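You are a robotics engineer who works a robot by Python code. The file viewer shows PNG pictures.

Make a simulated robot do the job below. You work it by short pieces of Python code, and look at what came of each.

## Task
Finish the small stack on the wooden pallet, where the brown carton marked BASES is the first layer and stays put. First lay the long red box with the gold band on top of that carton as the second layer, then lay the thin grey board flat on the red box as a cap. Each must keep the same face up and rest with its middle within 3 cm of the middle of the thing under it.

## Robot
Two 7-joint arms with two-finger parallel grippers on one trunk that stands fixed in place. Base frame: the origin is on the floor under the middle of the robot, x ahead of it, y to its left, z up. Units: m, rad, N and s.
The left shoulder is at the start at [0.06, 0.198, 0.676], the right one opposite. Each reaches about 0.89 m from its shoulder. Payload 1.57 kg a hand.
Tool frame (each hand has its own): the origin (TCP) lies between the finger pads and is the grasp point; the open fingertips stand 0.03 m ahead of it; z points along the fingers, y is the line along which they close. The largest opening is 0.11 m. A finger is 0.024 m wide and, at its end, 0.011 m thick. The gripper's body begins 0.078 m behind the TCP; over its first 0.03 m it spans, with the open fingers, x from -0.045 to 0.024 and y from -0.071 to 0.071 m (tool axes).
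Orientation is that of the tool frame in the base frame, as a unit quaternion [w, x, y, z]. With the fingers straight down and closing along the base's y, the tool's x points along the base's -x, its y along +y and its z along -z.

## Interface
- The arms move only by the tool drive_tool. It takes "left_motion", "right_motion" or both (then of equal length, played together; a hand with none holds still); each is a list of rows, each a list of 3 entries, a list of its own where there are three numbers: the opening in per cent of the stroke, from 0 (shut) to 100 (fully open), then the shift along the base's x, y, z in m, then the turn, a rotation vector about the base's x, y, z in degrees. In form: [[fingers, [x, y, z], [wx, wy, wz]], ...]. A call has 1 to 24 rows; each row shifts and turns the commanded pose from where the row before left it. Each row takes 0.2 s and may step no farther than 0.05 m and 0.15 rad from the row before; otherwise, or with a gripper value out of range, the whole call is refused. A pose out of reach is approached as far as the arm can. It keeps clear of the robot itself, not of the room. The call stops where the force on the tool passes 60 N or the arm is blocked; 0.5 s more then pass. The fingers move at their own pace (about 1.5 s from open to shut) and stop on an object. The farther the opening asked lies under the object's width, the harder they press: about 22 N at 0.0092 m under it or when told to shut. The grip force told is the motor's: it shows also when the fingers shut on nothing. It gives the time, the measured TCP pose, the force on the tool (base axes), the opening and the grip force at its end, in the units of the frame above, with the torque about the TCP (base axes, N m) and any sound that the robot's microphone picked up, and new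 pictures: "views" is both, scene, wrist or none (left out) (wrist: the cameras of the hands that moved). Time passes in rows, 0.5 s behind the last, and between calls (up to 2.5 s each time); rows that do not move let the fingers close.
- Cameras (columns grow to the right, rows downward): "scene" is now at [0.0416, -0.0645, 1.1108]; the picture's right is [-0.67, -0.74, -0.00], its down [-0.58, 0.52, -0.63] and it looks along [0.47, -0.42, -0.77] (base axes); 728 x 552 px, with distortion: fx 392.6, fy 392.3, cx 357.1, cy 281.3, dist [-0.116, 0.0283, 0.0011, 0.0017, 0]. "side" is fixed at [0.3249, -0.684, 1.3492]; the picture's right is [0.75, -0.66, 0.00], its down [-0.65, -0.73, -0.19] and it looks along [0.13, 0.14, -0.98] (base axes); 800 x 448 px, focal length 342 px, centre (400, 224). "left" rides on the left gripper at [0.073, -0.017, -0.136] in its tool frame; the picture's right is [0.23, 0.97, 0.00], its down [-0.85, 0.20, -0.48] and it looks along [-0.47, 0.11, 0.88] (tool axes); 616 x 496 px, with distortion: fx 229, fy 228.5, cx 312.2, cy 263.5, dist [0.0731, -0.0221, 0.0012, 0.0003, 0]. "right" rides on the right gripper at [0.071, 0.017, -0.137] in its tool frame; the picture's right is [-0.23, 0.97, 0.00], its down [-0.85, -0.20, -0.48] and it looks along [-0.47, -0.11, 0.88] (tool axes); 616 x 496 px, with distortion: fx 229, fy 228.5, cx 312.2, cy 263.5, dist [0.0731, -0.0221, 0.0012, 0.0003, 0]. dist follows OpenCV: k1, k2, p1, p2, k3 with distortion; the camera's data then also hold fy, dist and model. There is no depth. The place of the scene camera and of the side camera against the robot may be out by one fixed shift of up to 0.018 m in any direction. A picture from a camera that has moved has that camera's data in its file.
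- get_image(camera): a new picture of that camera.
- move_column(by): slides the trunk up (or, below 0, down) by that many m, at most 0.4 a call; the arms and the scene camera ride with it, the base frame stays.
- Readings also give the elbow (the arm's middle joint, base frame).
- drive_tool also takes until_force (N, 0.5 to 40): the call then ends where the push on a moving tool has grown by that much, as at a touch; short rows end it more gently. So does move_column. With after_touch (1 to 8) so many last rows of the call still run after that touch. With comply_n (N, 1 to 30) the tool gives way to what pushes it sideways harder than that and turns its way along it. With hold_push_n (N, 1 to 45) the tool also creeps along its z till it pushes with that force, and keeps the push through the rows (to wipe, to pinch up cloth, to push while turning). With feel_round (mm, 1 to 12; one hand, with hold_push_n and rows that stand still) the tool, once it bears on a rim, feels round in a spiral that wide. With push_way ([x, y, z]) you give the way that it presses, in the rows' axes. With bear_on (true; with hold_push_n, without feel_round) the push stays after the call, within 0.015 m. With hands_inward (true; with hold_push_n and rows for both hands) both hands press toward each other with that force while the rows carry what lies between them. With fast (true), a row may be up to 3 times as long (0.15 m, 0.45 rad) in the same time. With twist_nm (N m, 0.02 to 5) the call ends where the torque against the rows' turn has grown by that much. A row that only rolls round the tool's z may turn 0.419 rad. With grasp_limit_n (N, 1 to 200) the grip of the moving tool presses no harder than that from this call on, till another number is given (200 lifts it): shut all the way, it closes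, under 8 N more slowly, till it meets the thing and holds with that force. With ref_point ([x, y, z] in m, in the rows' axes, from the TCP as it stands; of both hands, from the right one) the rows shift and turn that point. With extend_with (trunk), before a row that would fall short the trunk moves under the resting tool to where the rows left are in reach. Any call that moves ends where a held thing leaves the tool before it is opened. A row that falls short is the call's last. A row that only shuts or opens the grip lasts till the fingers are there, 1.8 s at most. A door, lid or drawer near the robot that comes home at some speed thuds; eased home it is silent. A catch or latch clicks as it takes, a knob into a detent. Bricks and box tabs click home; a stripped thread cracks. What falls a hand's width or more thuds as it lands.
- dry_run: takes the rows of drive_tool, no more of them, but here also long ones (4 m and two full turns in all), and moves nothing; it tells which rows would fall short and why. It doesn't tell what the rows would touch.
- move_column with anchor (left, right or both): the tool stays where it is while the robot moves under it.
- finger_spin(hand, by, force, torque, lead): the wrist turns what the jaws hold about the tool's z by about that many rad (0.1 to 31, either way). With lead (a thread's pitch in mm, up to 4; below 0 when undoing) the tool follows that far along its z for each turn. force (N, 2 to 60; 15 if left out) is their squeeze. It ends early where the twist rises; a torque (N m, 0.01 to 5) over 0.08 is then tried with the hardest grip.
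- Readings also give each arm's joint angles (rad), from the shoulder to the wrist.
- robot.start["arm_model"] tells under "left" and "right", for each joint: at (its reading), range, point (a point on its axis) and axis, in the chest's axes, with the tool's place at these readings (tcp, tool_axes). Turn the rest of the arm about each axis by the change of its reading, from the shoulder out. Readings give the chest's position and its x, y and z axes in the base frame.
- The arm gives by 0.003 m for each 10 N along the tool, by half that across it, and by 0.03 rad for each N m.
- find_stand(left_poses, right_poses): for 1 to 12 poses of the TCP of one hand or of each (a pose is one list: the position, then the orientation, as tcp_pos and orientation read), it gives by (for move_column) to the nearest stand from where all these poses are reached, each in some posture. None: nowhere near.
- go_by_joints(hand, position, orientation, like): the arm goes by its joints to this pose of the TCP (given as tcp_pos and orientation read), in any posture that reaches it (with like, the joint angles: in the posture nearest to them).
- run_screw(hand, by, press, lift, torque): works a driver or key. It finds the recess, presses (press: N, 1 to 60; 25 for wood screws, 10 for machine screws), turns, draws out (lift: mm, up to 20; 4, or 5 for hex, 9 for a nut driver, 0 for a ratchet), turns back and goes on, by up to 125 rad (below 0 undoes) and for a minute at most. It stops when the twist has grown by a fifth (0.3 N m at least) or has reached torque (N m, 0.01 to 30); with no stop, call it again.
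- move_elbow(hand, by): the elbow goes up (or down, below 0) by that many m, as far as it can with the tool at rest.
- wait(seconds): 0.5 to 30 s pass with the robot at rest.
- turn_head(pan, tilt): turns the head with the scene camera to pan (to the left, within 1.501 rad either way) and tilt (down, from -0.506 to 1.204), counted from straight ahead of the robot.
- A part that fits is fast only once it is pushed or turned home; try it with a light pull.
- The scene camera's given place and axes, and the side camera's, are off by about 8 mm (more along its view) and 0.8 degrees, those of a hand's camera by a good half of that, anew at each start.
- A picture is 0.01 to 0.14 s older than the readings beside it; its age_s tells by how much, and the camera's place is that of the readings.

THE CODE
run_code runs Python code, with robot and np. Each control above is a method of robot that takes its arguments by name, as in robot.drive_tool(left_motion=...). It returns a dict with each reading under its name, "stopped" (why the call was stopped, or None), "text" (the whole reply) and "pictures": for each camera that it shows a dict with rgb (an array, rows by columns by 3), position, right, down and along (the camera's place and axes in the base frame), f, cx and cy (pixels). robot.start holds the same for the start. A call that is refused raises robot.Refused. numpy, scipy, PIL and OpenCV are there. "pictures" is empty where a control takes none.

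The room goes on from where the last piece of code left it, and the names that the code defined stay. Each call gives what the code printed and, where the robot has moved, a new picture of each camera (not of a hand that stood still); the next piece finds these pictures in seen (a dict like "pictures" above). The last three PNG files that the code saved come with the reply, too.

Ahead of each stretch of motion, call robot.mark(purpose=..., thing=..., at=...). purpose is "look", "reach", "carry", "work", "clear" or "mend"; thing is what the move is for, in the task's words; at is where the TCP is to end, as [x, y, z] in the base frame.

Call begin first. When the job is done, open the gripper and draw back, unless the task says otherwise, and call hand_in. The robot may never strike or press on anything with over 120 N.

Request:
begin()

```text
The code runs in /workdir/runs/start0.
time: 0.0
left_tcp_pos: [0.4551, -0.0752, 0.5428]
left_orientation: [-0.001, 0.0, 1.0, 0.0]
left_ft_force: [0.4, -0.1, -0.3]
left_moment: [0.04, 0.0, 0.0]
left_grip_width: 0.1099
left_gripper_force: 0.0
left_joint angles: [-0.803, 0.705, -0.216, 1.635, -0.168, 1.026, 0.726]
left_elbow: [0.2245, 0.1231, 0.928]
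right_tcp_pos: [0.2961, -0.4512, 0.5316]
right_orientation: [-0.001, -0.001, 1.0, 0.001]
right_ft_force: [0.3, -0.7, 0.4]
right_moment: [0.0, 0.02, -0.03]
right_grip_width: 0.1101
right_gripper_force: 0.0
right_joint angles: [0.634, -0.12, -0.073, 2.194, -0.361, 0.867, -0.499]
right_elbow: [0.0554, -0.3059, 0.967]
trunk travel left (down, up): [-0.124, 0.466]
chest position: [0.001, -0.0015, 0.6763]
chest axes: [[1.0, 0.0, -0.0011], [0.0, 1.0, 0.0012], [0.0011, -0.0012, 1.0]]
head pan, tilt: [-0.731, 0.883]
at 0 s; pictures: scene, right, left, side
```

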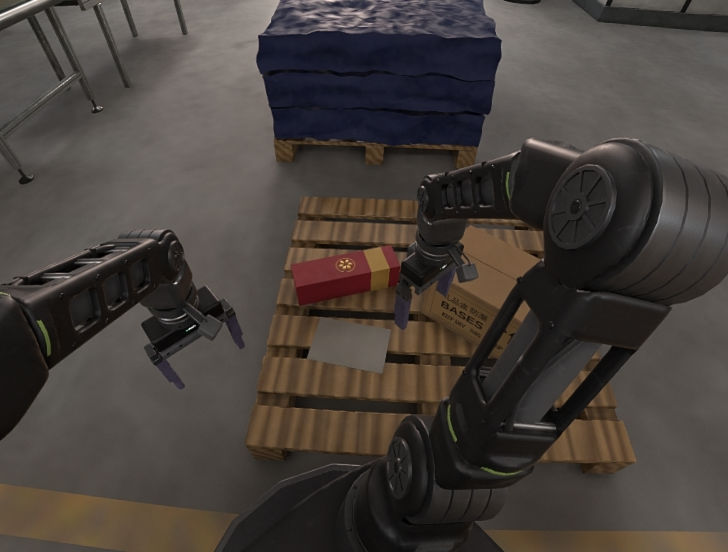

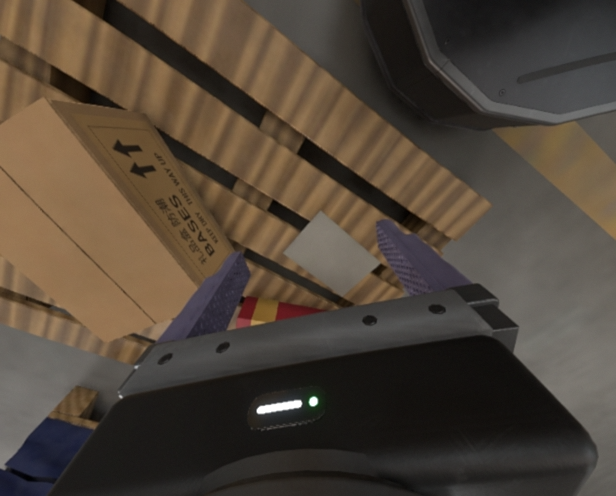

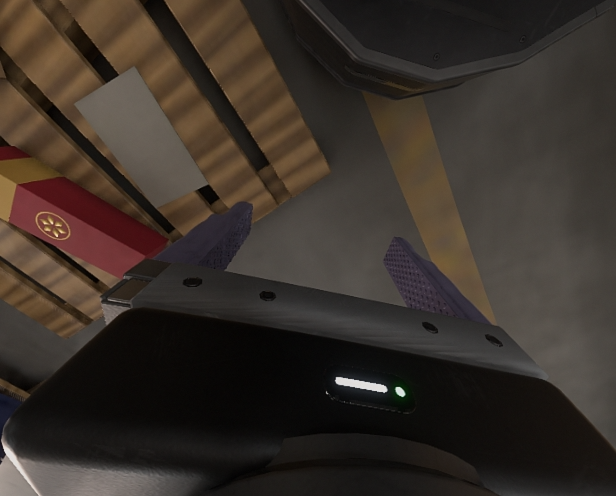

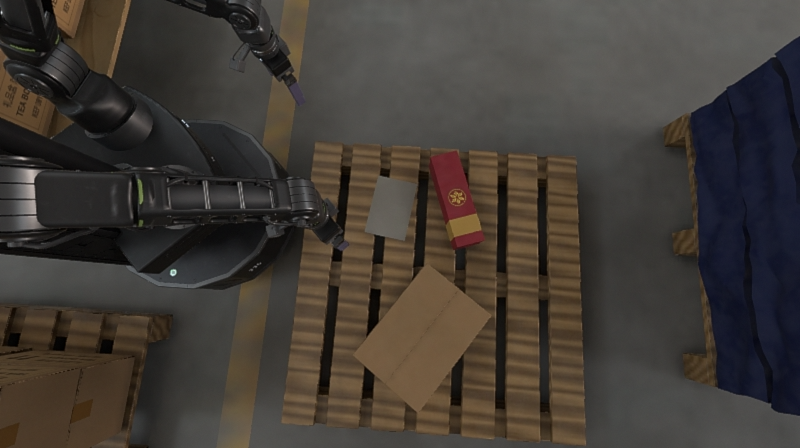

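```python
from PIL import Image
import cv2, json
S=robot.start
print(S.keys())
for k,v in S.items():
    if k!='pictures': print(k, v)
for k,p in S['pictures'].items():
    print(k,{a:b for a,b in p.items() if a!='rgb'})
    Image.fromarray(p['rgb']).save(f's0_{k}.png')
def crop(p,box,s,name):
    im=Image.fromarray(p['rgb'] if isinstance(p,dict) else p).crop(box)
    im=im.resize((im.width*s,im.height*s),Image.BICUBIC); im.save(name)
crop(S['pictures']['side'],(340,130,520,290),6,'a.png')
crop(S['pictures']['scene'],(270,210,560,400),4,'b.png')
crop(S['pictures']['side'],(340,250,520,430),6,'c.png')
```

```text
dict_keys(['stopped', 'text', 'time', 'left_tcp_pos', 'left_orientation', 'left_ft_force', 'left_moment', 'left_grip_width', 'left_gripper_force', 'left_joint angles', 'left_elbow', 'right_tcp_pos', 'right_orientation', 'right_ft_force', 'right_moment', 'right_grip_width', 'right_gripper_force', 'right_joint angles', 'right_elbow', 'trunk travel left (down, up)', 'chest position', 'chest axes', 'head pan, tilt', 'pictures', 'arm_model'])
stopped None
text time: 0.0
left_tcp_pos: [0.4551, -0.0752, 0.5428]
left_orientation: [-0.001, 0.0, 1.0, 0.0]
left_ft_force: [0.4, -0.1, -0.3]
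left_moment: [0.04, 0.0, 0.0]
left_grip_width: 0.1099
left_gripper_force: 0.0
left_joint angles: [-0.803, 0.705, -0.216, 1.635, -0.168, 1.026, 0.726]
left_elbow: [0.2245, 0.1231, 0.928]
right_tcp_pos: [0.2961, -0.4512, 0.5316]
right_orientation: [-0.001, -0.001, 1.0, 0.001]
right_ft_force: [0.3, -0.7, 0.4]
right_moment: [0.0, 0.02, -0.03]
right_grip_width: 0.1101
right_gripper_force: 0.0
right_joint angles: [0.634, -0.12, -0.073, 2.194, -0.361, 0.867, -0.499]
right_elbow: [0.0554, -0.3059, 0.967]
trunk travel left (down, up): [-0.124, 0.466]
chest position: [0.001, -0.0015, 0.6763]
chest axes: [[1.0, 0.0, -0.0011], [0.0, 1.0, 0.0012], [0.0011, -0.0012, 1.0]]
head pan, tilt: [-0.731, 0.883]
time 0.0
left_tcp_pos [0.4551, -0.0752, 0.5428]
left_orientation [-0.001, 0.0, 1.0, 0.0]
left_ft_force [0.4, -0.1, -0.3]
left_moment [0.04, 0.0, 0.0]
left_grip_width 0.1099
left_gripper_force 0.0
left_joint angles [-0.803, 0.705, -0.216, 1.635, -0.168, 1.026, 0.726]
left_elbow [0.2245, 0.1231, 0.928]
right_tcp_pos [0.2961, -0.4512, 0.5316]
right_orientation [-0.001, -0.001, 1.0, 0.001]
right_ft_force [0.3, -0.7, 0.4]
right_moment [0.0, 0.02, -0.03]
right_grip_width 0.1101
right_gripper_force 0.0
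right_joint angles [0.634, -0.12, -0.073, 2.194, -0.361, 0.867, -0.499]
right_elbow [0.0554, -0.3059, 0.967]
trunk travel left (down, up) [-0.124, 0.466]
chest position [0.001, -0.0015, 0.6763]
chest axes [[1.0, 0.0, -0.0011], [0.0, 1.0, 0.0012], [0.0011, -0.0012, 1.0]]
head pan, tilt [-0.731, 0.883]
arm_model {'left': {'at': [-0.80372, 0.70494, -0.2159, 1.63502, -0.16703, 1.02695, 0.72553], 'range': [[-2.25147, 2.25147], [-1.46608, 2.05949], [-2.56563, 2.56563], [0.03491, 2.56563], [-2.86234, 2.86234], [-1.41372, 1.41372], [-3.00197, 3.00197]], 'point': [[0.0594, 0.1441, -0.1504], [0.0592, 0.1992, 0.0001], [0.1007, 0.183, 0.081], [0.2217, 0.1241, 0.2533], [0.3081, 0.0555, 0.2285], [0.4541, -0.0741, 0.111], [0.4542, -0.0742, 0.041]], 'axis': [[-0.001, 0.3441, 0.939], [0.7202, 0.6517, -0.238], [-0.4487, 0.1759, -0.8762], [0.5901, 0.7946, -0.1427], [-0.6409, 0.5686, 0.5157], [0.6635, 0.7482, -0.0003], [-0.0014, 0.0016, 1.0]], 'slides': [False, False, False, False, False, False, False], 'tcp': [0.4544, -0.0745, -0.132], 'tool_axes': [[-1.0, -0.0001, -0.0014], [-0.0001, 1.0, -0.0016], [0.0014, -0.0016, -1.0]]}, 'right': {'at': [0.63355, -0.1206, -0.07278, 2.1937, -0.36041, 0.86778, -0.49969], 'range': [[-2.25147, 2.25147], [-1.46608, 2.05949], [-2.56563, 2.56563], [0.03491, 2.56563], [-2.86234, 2.86234], [-1.41372, 1.41372], [-3.00197, 3.00197]], 'point': [[0.0594, -0.1428, -0.1501], [0.0592, -0.1976, 0.0005], [0.0502, -0.2228, 0.089], [0.0563, -0.3048, 0.2915], [0.1412, -0.3657, 0.2481], [0.2939, -0.4492, 0.1012], [0.294, -0.4493, 0.0312]], 'axis': [[0.001, 0.3418, -0.9398], [0.5917, 0.7574, 0.2761], [-0.098, -0.2724, 0.9572], [0.6483, 0.7123, 0.269], [0.6704, -0.3664, -0.6452], [0.4793, 0.8777, -0.0005], [0.0014, -0.0012, -1.0]], 'slides': [False, False, False, False, False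, False, False], 'tcp': [0.2943, -0.4495, -0.1418], 'tool_axes': [[-1.0, 0.0001, -0.0014], [0.0001, 1.0, -0.0013], [0.0014, -0.0012, -1.0]]}}
scene {'position': array([ 0.0416, -0.0645,  1.1108]), 'right': array([-6.681e-01, -7.441e-01, -2.000e-04]), 'down': array([-0.5753,  0.5167, -0.6341]), 'along': array([ 0.4719, -0.4235, -0.7733]), 'f': 392.6, 'cx': 357.1, 'cy': 281.3, 'fy': 392.3, 'dist': array([-0.116 ,  0.0283,  0.0011,  0.0017,  0.    ]), 'model': 'radial', 'age_s': 0.101}
right {'position': array([ 0.223 , -0.4356,  0.6695]), 'right': array([0.2276, 0.9737, 0.0013]), 'down': array([ 0.8555, -0.2006,  0.4773]), 'along': array([ 0.465 , -0.1076, -0.8787]), 'f': 229.0, 'cx': 312.2, 'cy': 263.5, 'fy': 228.5, 'dist': array([ 0.0731, -0.0221,  0.0012,  0.0003,  0.    ]), 'model': 'radial', 'age_s': 0.102}
left {'position': array([ 0.3828, -0.0923,  0.6791]), 'right': array([-0.2261,  0.9741,  0.002 ]), 'down': array([0.8556, 0.1977, 0.4783]), 'along': array([ 0.4655,  0.1099, -0.8782]), 'f': 229.0, 'cx': 312.2, 'cy': 263.5, 'fy': 228.5, 'dist': array([ 0.0731, -0.0221,  0.0012,  0.0003,  0.    ]), 'model': 'radial', 'age_s': 0.09}
side {'position': array([ 0.3249, -0.684 ,  1.3492]), 'right': array([ 0.7488, -0.6628,  0.    ]), 'down': array([-0.6506, -0.735 , -0.1913]), 'along': array([ 0.1268,  0.1432, -0.9815]), 'f': 341.6, 'cx': 400.0, 'cy': 224.0, 'age_s': 0.109}
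at 0 s; pictures: a.png, b.png, c.png
```

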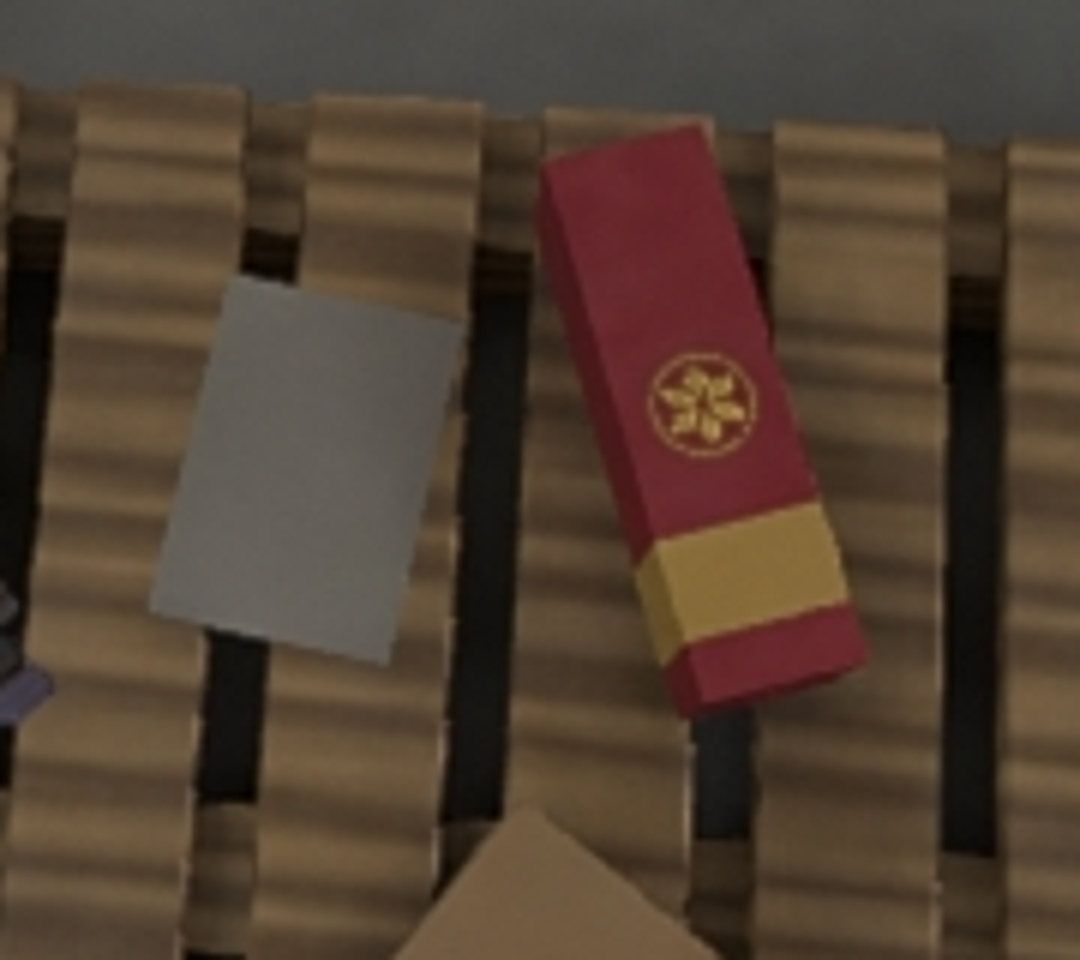

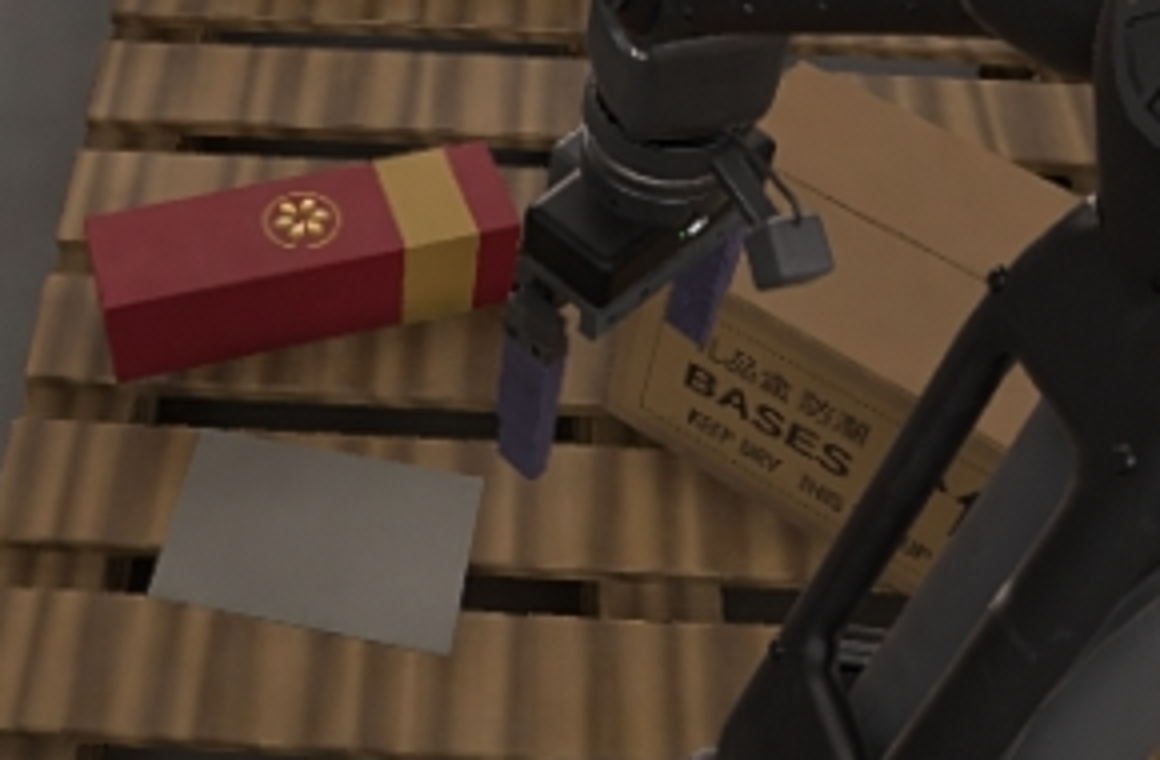

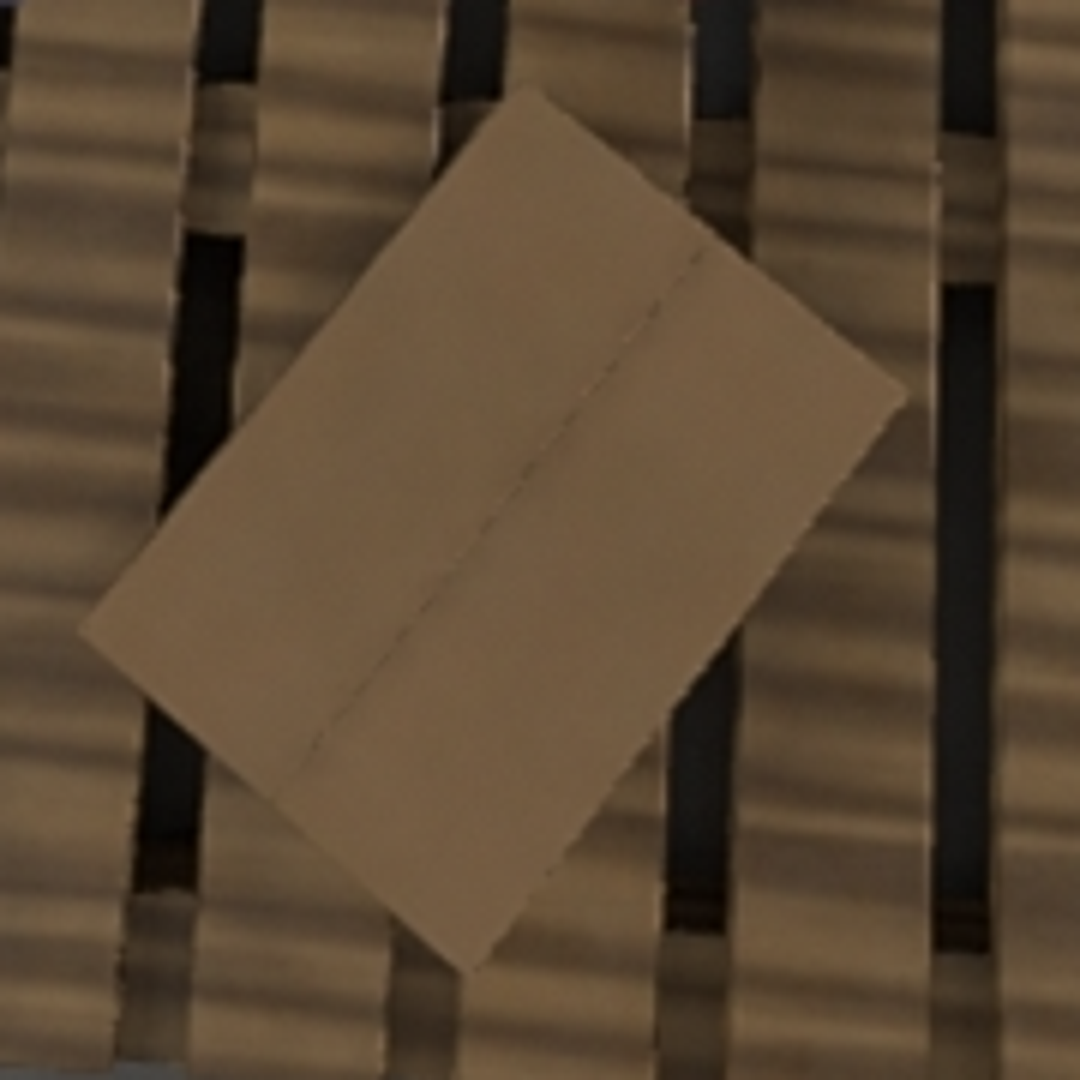

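```python
crop(S['pictures']['left'],(0,40,260,300),4,'a.png')
crop(S['pictures']['right'],(0,70,270,370),4,'b.png')
crop(S['pictures']['right'],(220,170,420,340),5,'c.png')
```

```text
at 0 s; pictures: a.png, b.png, c.png
```

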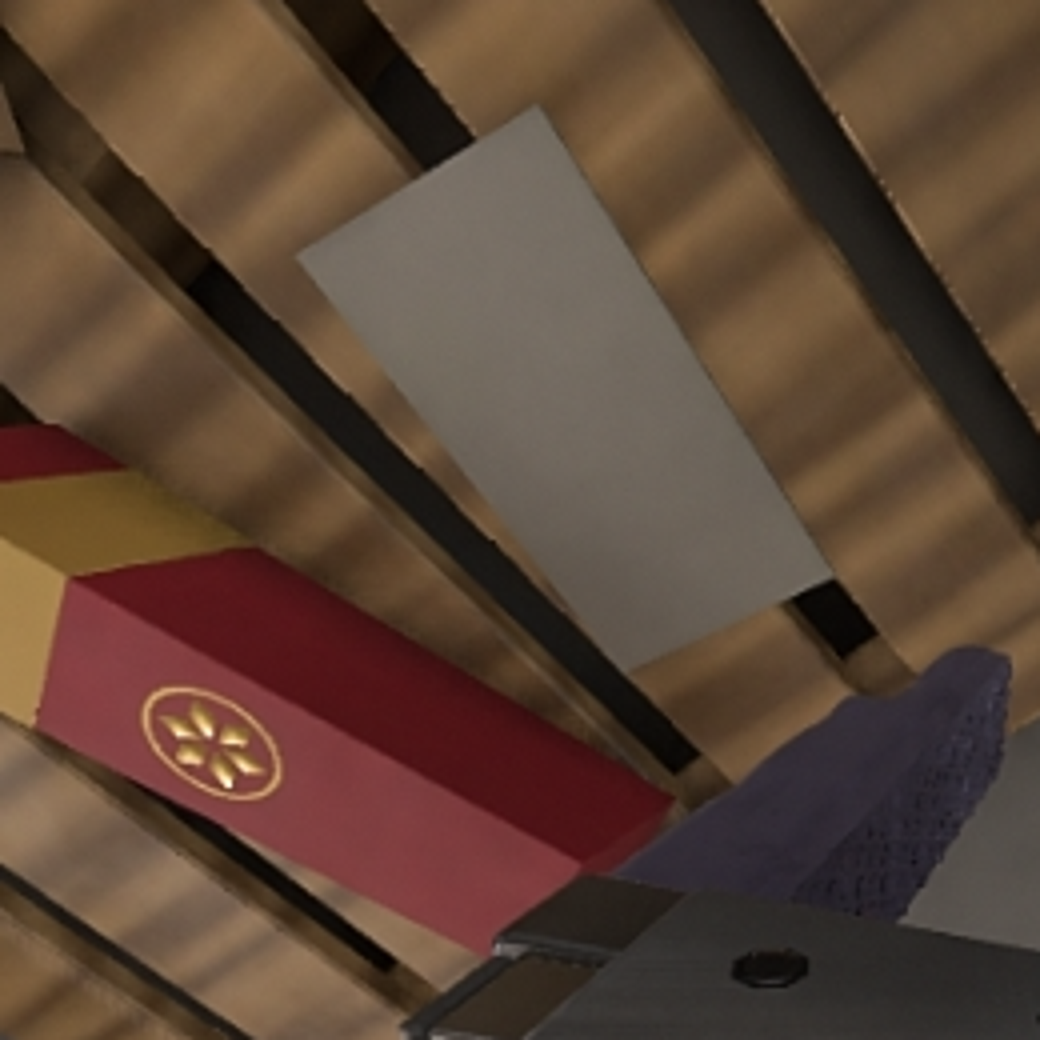

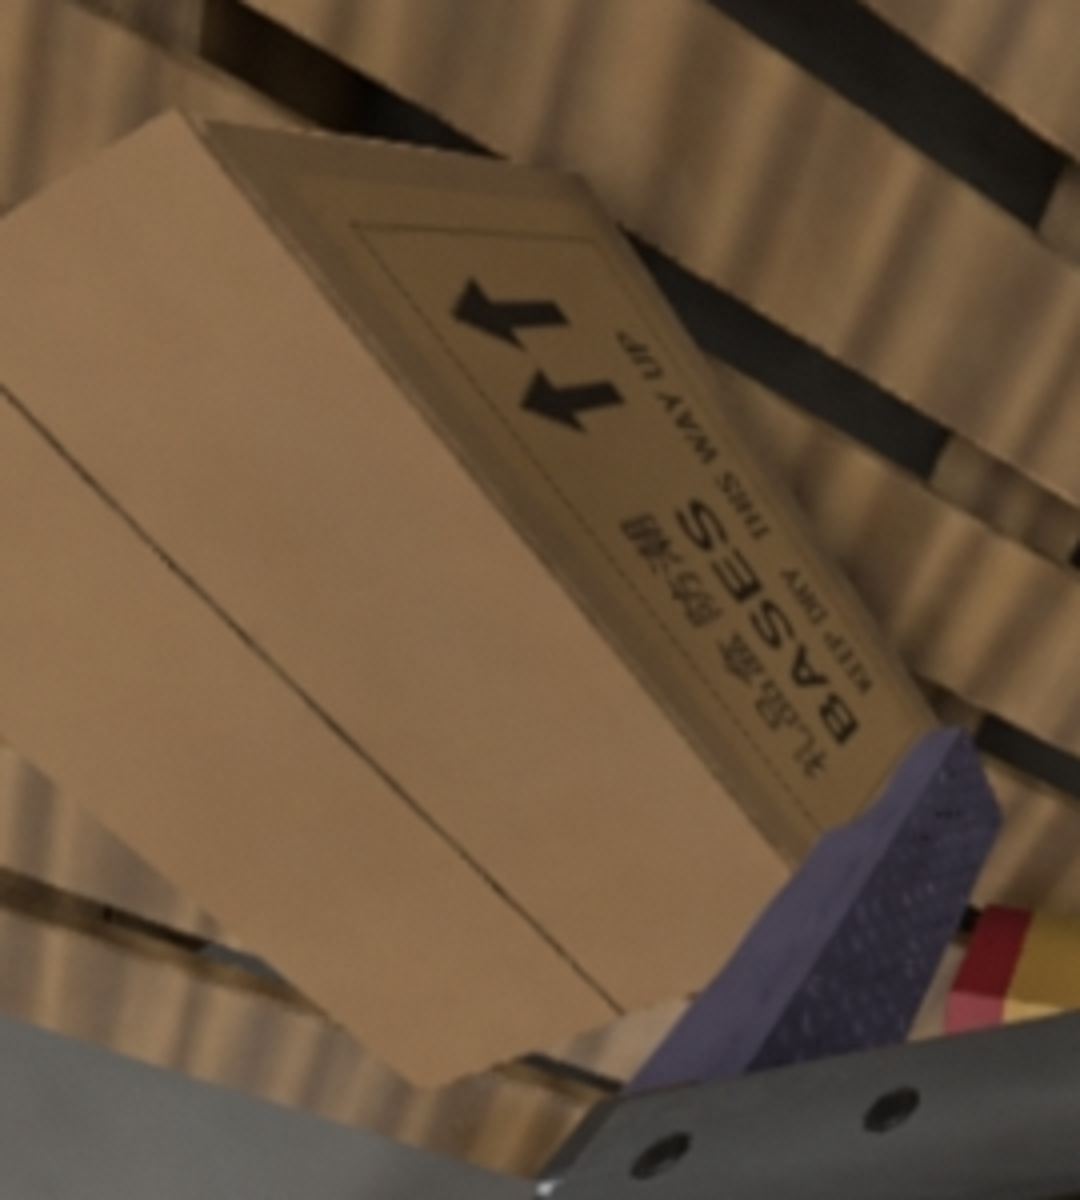

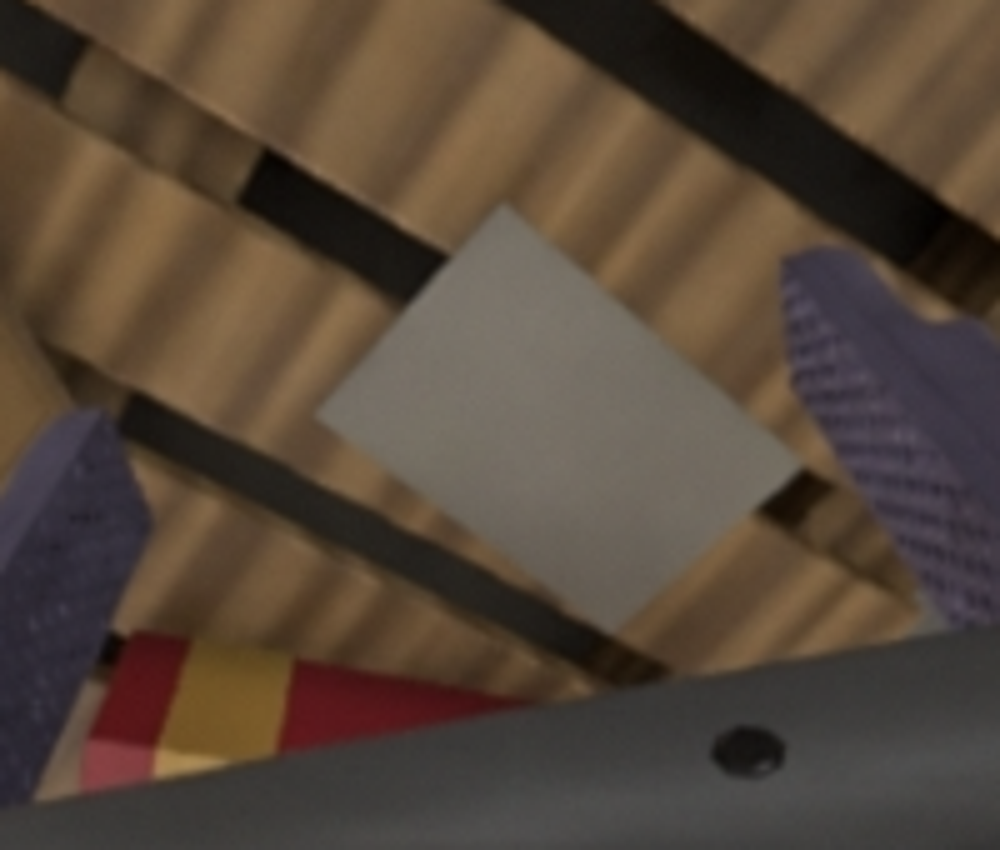

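```python
from scipy.spatial.transform import Rotation as R
from scipy.optimize import least_squares
np.set_printoptions(precision=4,suppress=True)
def Kd(p):
    K=np.array([[p['f'],0,p['cx']],[0,p.get('fy',p['f']),p['cy']],[0,0,1.]])
    return K,np.array(p.get('dist',np.zeros(5)),float)
def Rm(p):
    M=np.array([p['right'],p['down'],p['along']]).T
    u,_,vt=np.linalg.svd(M); return u@vt
def ray(p,uv):
    K,d=Kd(p)
    n=cv2.undistortPointsIter(np.array([[uv]],float),K,d,None,None,(3,100,1e-9))[0,0]
    v=Rm(p)@np.array([n[0],n[1],1]); return np.array(p['position']),v/np.linalg.norm(v)
def proj(p,X):
    K,d=Kd(p); X=np.atleast_2d(X).astype(float)
    c=(X-p['position'])@Rm(p)
    return cv2.projectPoints(c,np.zeros(3),np.zeros(3),K,d)[0][:,0]
def onz(p,uv,z):
    o,v=ray(p,uv); return o+v*(z-o[2])/v[2]
def tri(obs):
    A=np.zeros((3,3));b=np.zeros(3)
    for p,uv in obs:
        o,v=ray(p,uv);M=np.eye(3)-np.outer(v,v);A+=M;b+=M@o
    X=np.linalg.solve(A,b)
    return X,[np.round(proj(p,X)[0]-uv,1).tolist() for p,uv in obs]
def cp(x0,y0,s): return lambda X,Y:(x0+X/s-0.5,y0+Y/s-0.5)
P0=S['pictures']
sd=cp(340,130,6); sc=cp(270,210,4); sd2=cp(340,250,6); lf=cp(0,40,4); r1=cp(0,70,4); r2=cp(220,170,5)
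O={
'b1':{'side':sd(234,276),'scene':sc(148,596),'left':lf(834,578),'right':r2(803,467)},
'b2':{'side':sd(461,323),'scene':sc(202,430),'left':lf(629,676),'right':r2(612,637)},
'b3':{'side':sd(388,665),'scene':sc(483,478),'left':lf(297,258),'right':r2(315,413)},
'b4':{'side':sd(149,610),'scene':sc(449,655),'left':lf(537,103),'right':r2(505,202)},
'r1t':{'side':sd(543,163),'scene':sc(104,308),'left':lf(582,864)},
'r2t':{'side':sd(701,122),'scene':sc(86,219)},
'r3t':{'side':sd(870,657),'scene':sc(486,143)},
'r4t':{'side':sd(703,703),'scene':sc(521,224),'right':r2(84,738)},
'r1b':{'scene':sc(117,384),'left':lf(675,796)},
'emb':{'side':sd(702,405),'scene':sc(301,220),'left':lf(212,743)},
'g1':{'side':sd(655,543),'scene':sc(404,249),'left':lf(73,578)},
'g2':{'side':sd(819,500),'scene':sc(372,163),'left':lf(36,726)},
'g1b':{'scene':sc(402,323),'left':lf(251,546),'right':r2(295,658)},
'c1':{'side':sd2(78,631),'right':r1(175,107)},
'c3':{'side':sd2(908,393),'scene':sc(802,61),'right':r1(425,1090)},
}
for k,o in O.items():
    print(k,*tri([(P0[c],uv) for c,uv in o.items()]))
```

```text
b1 [ 0.5436 -0.3137  0.1113] [[-0.0, 1.7], [-1.7, -1.6], [-3.4, 4.2], [2.4, -5.5]]
b2 [ 0.6302 -0.4326  0.1134] [[0.1, 1.7], [-1.6, -2.0], [-4.1, 3.4], [2.5, -5.6]]
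b3 [ 0.4508 -0.5623  0.1162] [[-0.4, 1.4], [-0.7, -1.6], [-3.5, 5.1], [2.4, -5.1]]
b4 [ 0.3631 -0.4408  0.117 ] [[-0.6, 1.6], [-1.0, -1.4], [-3.2, 7.3], [2.6, -5.8]]
r1t [ 0.7077 -0.4089  0.2   ] [[-0.7, 2.3], [-1.7, 0.3], [-1.0, 2.1]]
r2t [ 0.7951 -0.4525  0.2014] [[-0.7, 2.3], [-2.4, -1.2]]
r3t [ 0.6487 -0.7493  0.1935] [[-0.8, 2.1], [-2.2, -0.9]]
r4t [ 0.5582 -0.7026  0.2182] [[-0.5, 0.8], [-0.4, -4.0], [2.6, -3.9]]
r1b [ 0.7057 -0.4121  0.0987] [[0.2, 1.0], [-0.8, 0.9]]
emb [ 0.6754 -0.5781  0.2007] [[-1.2, 2.2], [-0.9, -0.2], [0.4, 2.9]]
g1 [ 0.6002 -0.6186  0.1997] [[-1.2, 1.9], [-0.6, -0.2], [0.7, 3.2]]
g2 [ 0.687  -0.6635  0.1978] [[-1.4, 2.3], [-0.8, -0.5], [1.0, 3.0]]
g1b [ 0.5988 -0.6198  0.1174] [[-0.1, -2.0], [-4.1, 3.2], [1.8, -5.6]]
c1 [ 0.1116 -0.7287  0.3317] [[1.5, -1.1], [-3.4, -5.0]]
c3 [ 0.4751 -0.9099  0.3199] [[-1.0, -0.1], [-0.6, -4.4], [2.7, -6.0]]
at 0 s; pictures: none, as the robot has not moved
```

```python
def avg(cam,n=6):
    ps=[robot.get_image(camera=cam) for _ in range(n)]
    ps=[p['pictures'][cam] for p in ps]
    q=dict(ps[-1]); q['rgb']=np.mean([p['rgb'] for p in ps],0).round().astype(np.uint8); return q
A0={c:avg(c,4) for c in ['scene','side','left','right']}
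def gam(a,g=0.6): return (255*(a/255.)**g).astype(np.uint8)
crop(gam(A0['side']['rgb']),(0,0,400,448),3,'a.png')
def quat(M):
    q=R.from_matrix(M).as_quat(); return [q[3],q[0],q[1],q[2]]
def mat(q): return R.from_quat([q[1],q[2],q[3],q[0]]).as_matrix()
def Mzy(z,y):
    z=np.array(z,float);z/=np.linalg.norm(z);y=np.array(y,float);y-=z*(y@z);y/=np.linalg.norm(y)
    return np.array([np.cross(y,z),y,z]).T
def dirv(a): a=np.radians(a); return np.array([np.cos(a),np.sin(a),0])
Z=np.array([0,0,1.])
for psi in (-30,0,30):
    M=Mzy(-Z*np.cos(np.radians(psi))+dirv(64)*np.sin(np.radians(psi)),dirv(154))
    r=robot.find_stand(right_poses=[[0.675,-0.578,0.18]+quat(M)])
    print(psi,r['text'])
```

```text
-30 by: None
0 by: None
30 by: None
at 0 s; pictures: scene, side, a.png
```

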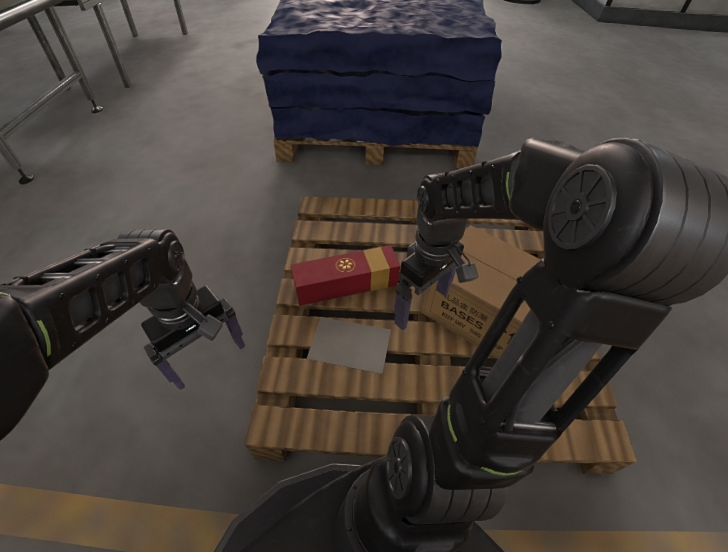

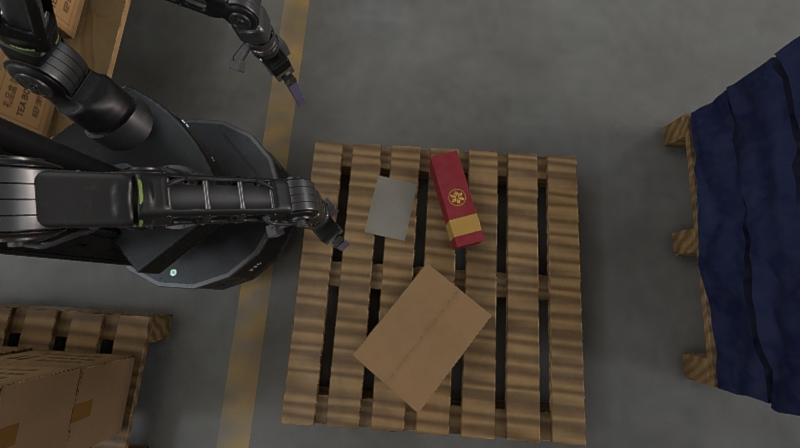

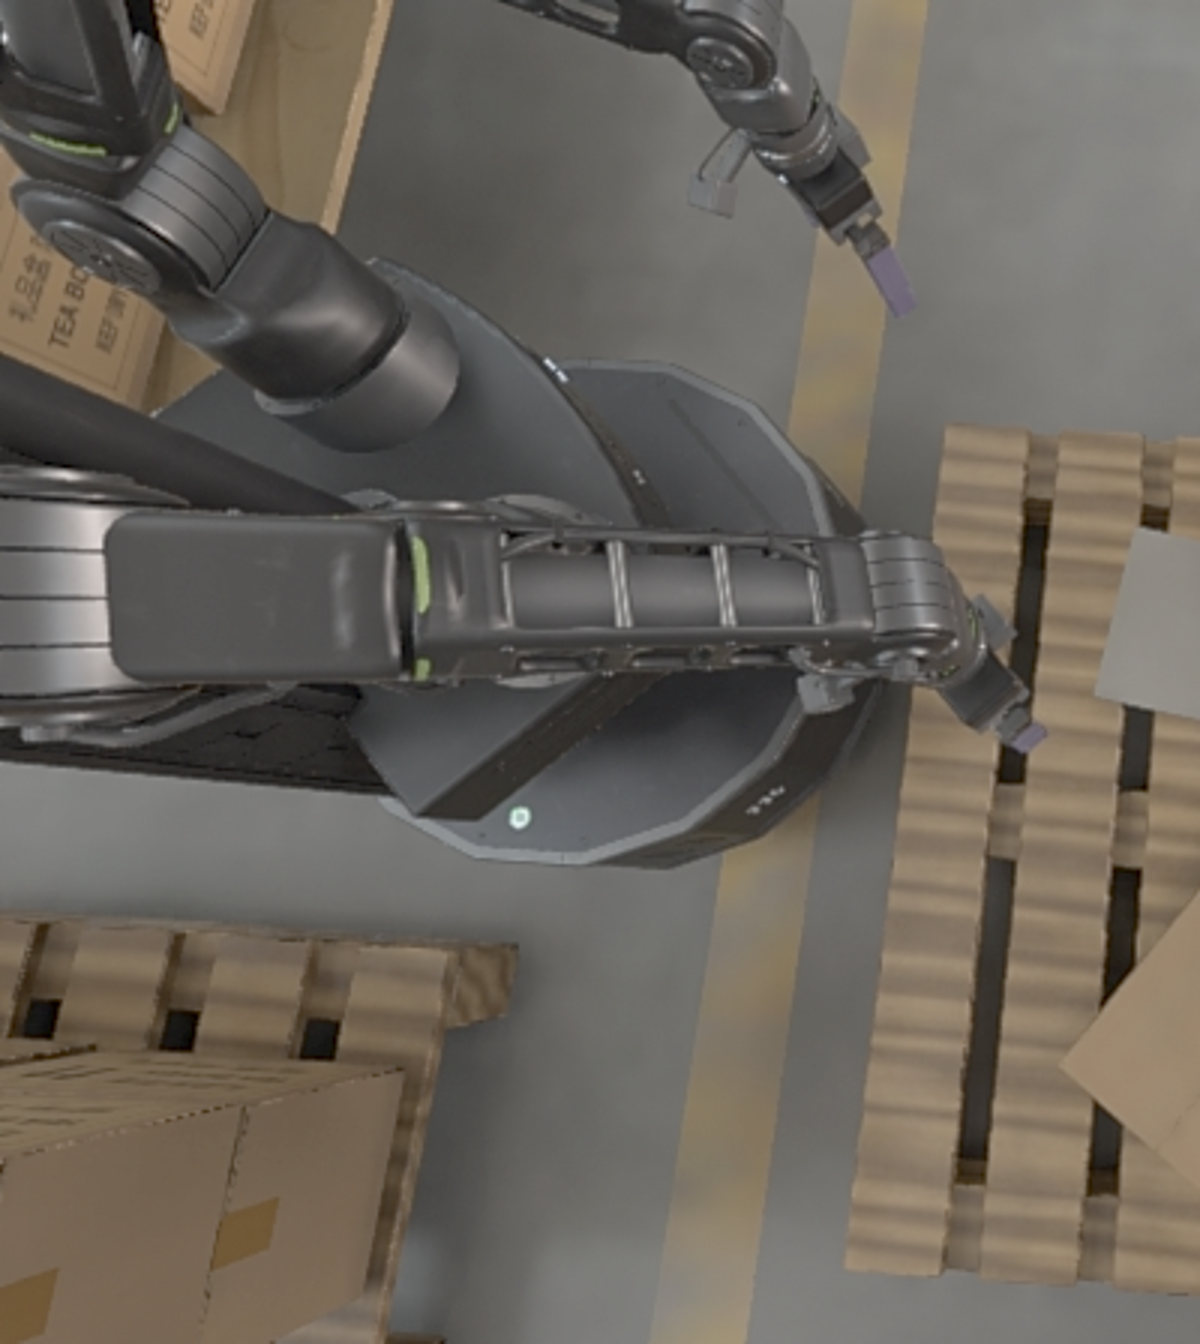

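```python
crop(gam(A0['side']['rgb']),(270,130,450,290),7,'a.png')
crop(gam(A0['scene']['rgb']),(235,290,455,470),6,'b.png')
im=np.hstack([gam(A0['left']['rgb'])[0:280,60:460],gam(A0['right']['rgb'])[60:340,140:540]])
Image.fromarray(im).resize((2000,700),Image.BICUBIC).save('c.png')
```

```text
at 0 s; pictures: a.png, b.png, c.png
```

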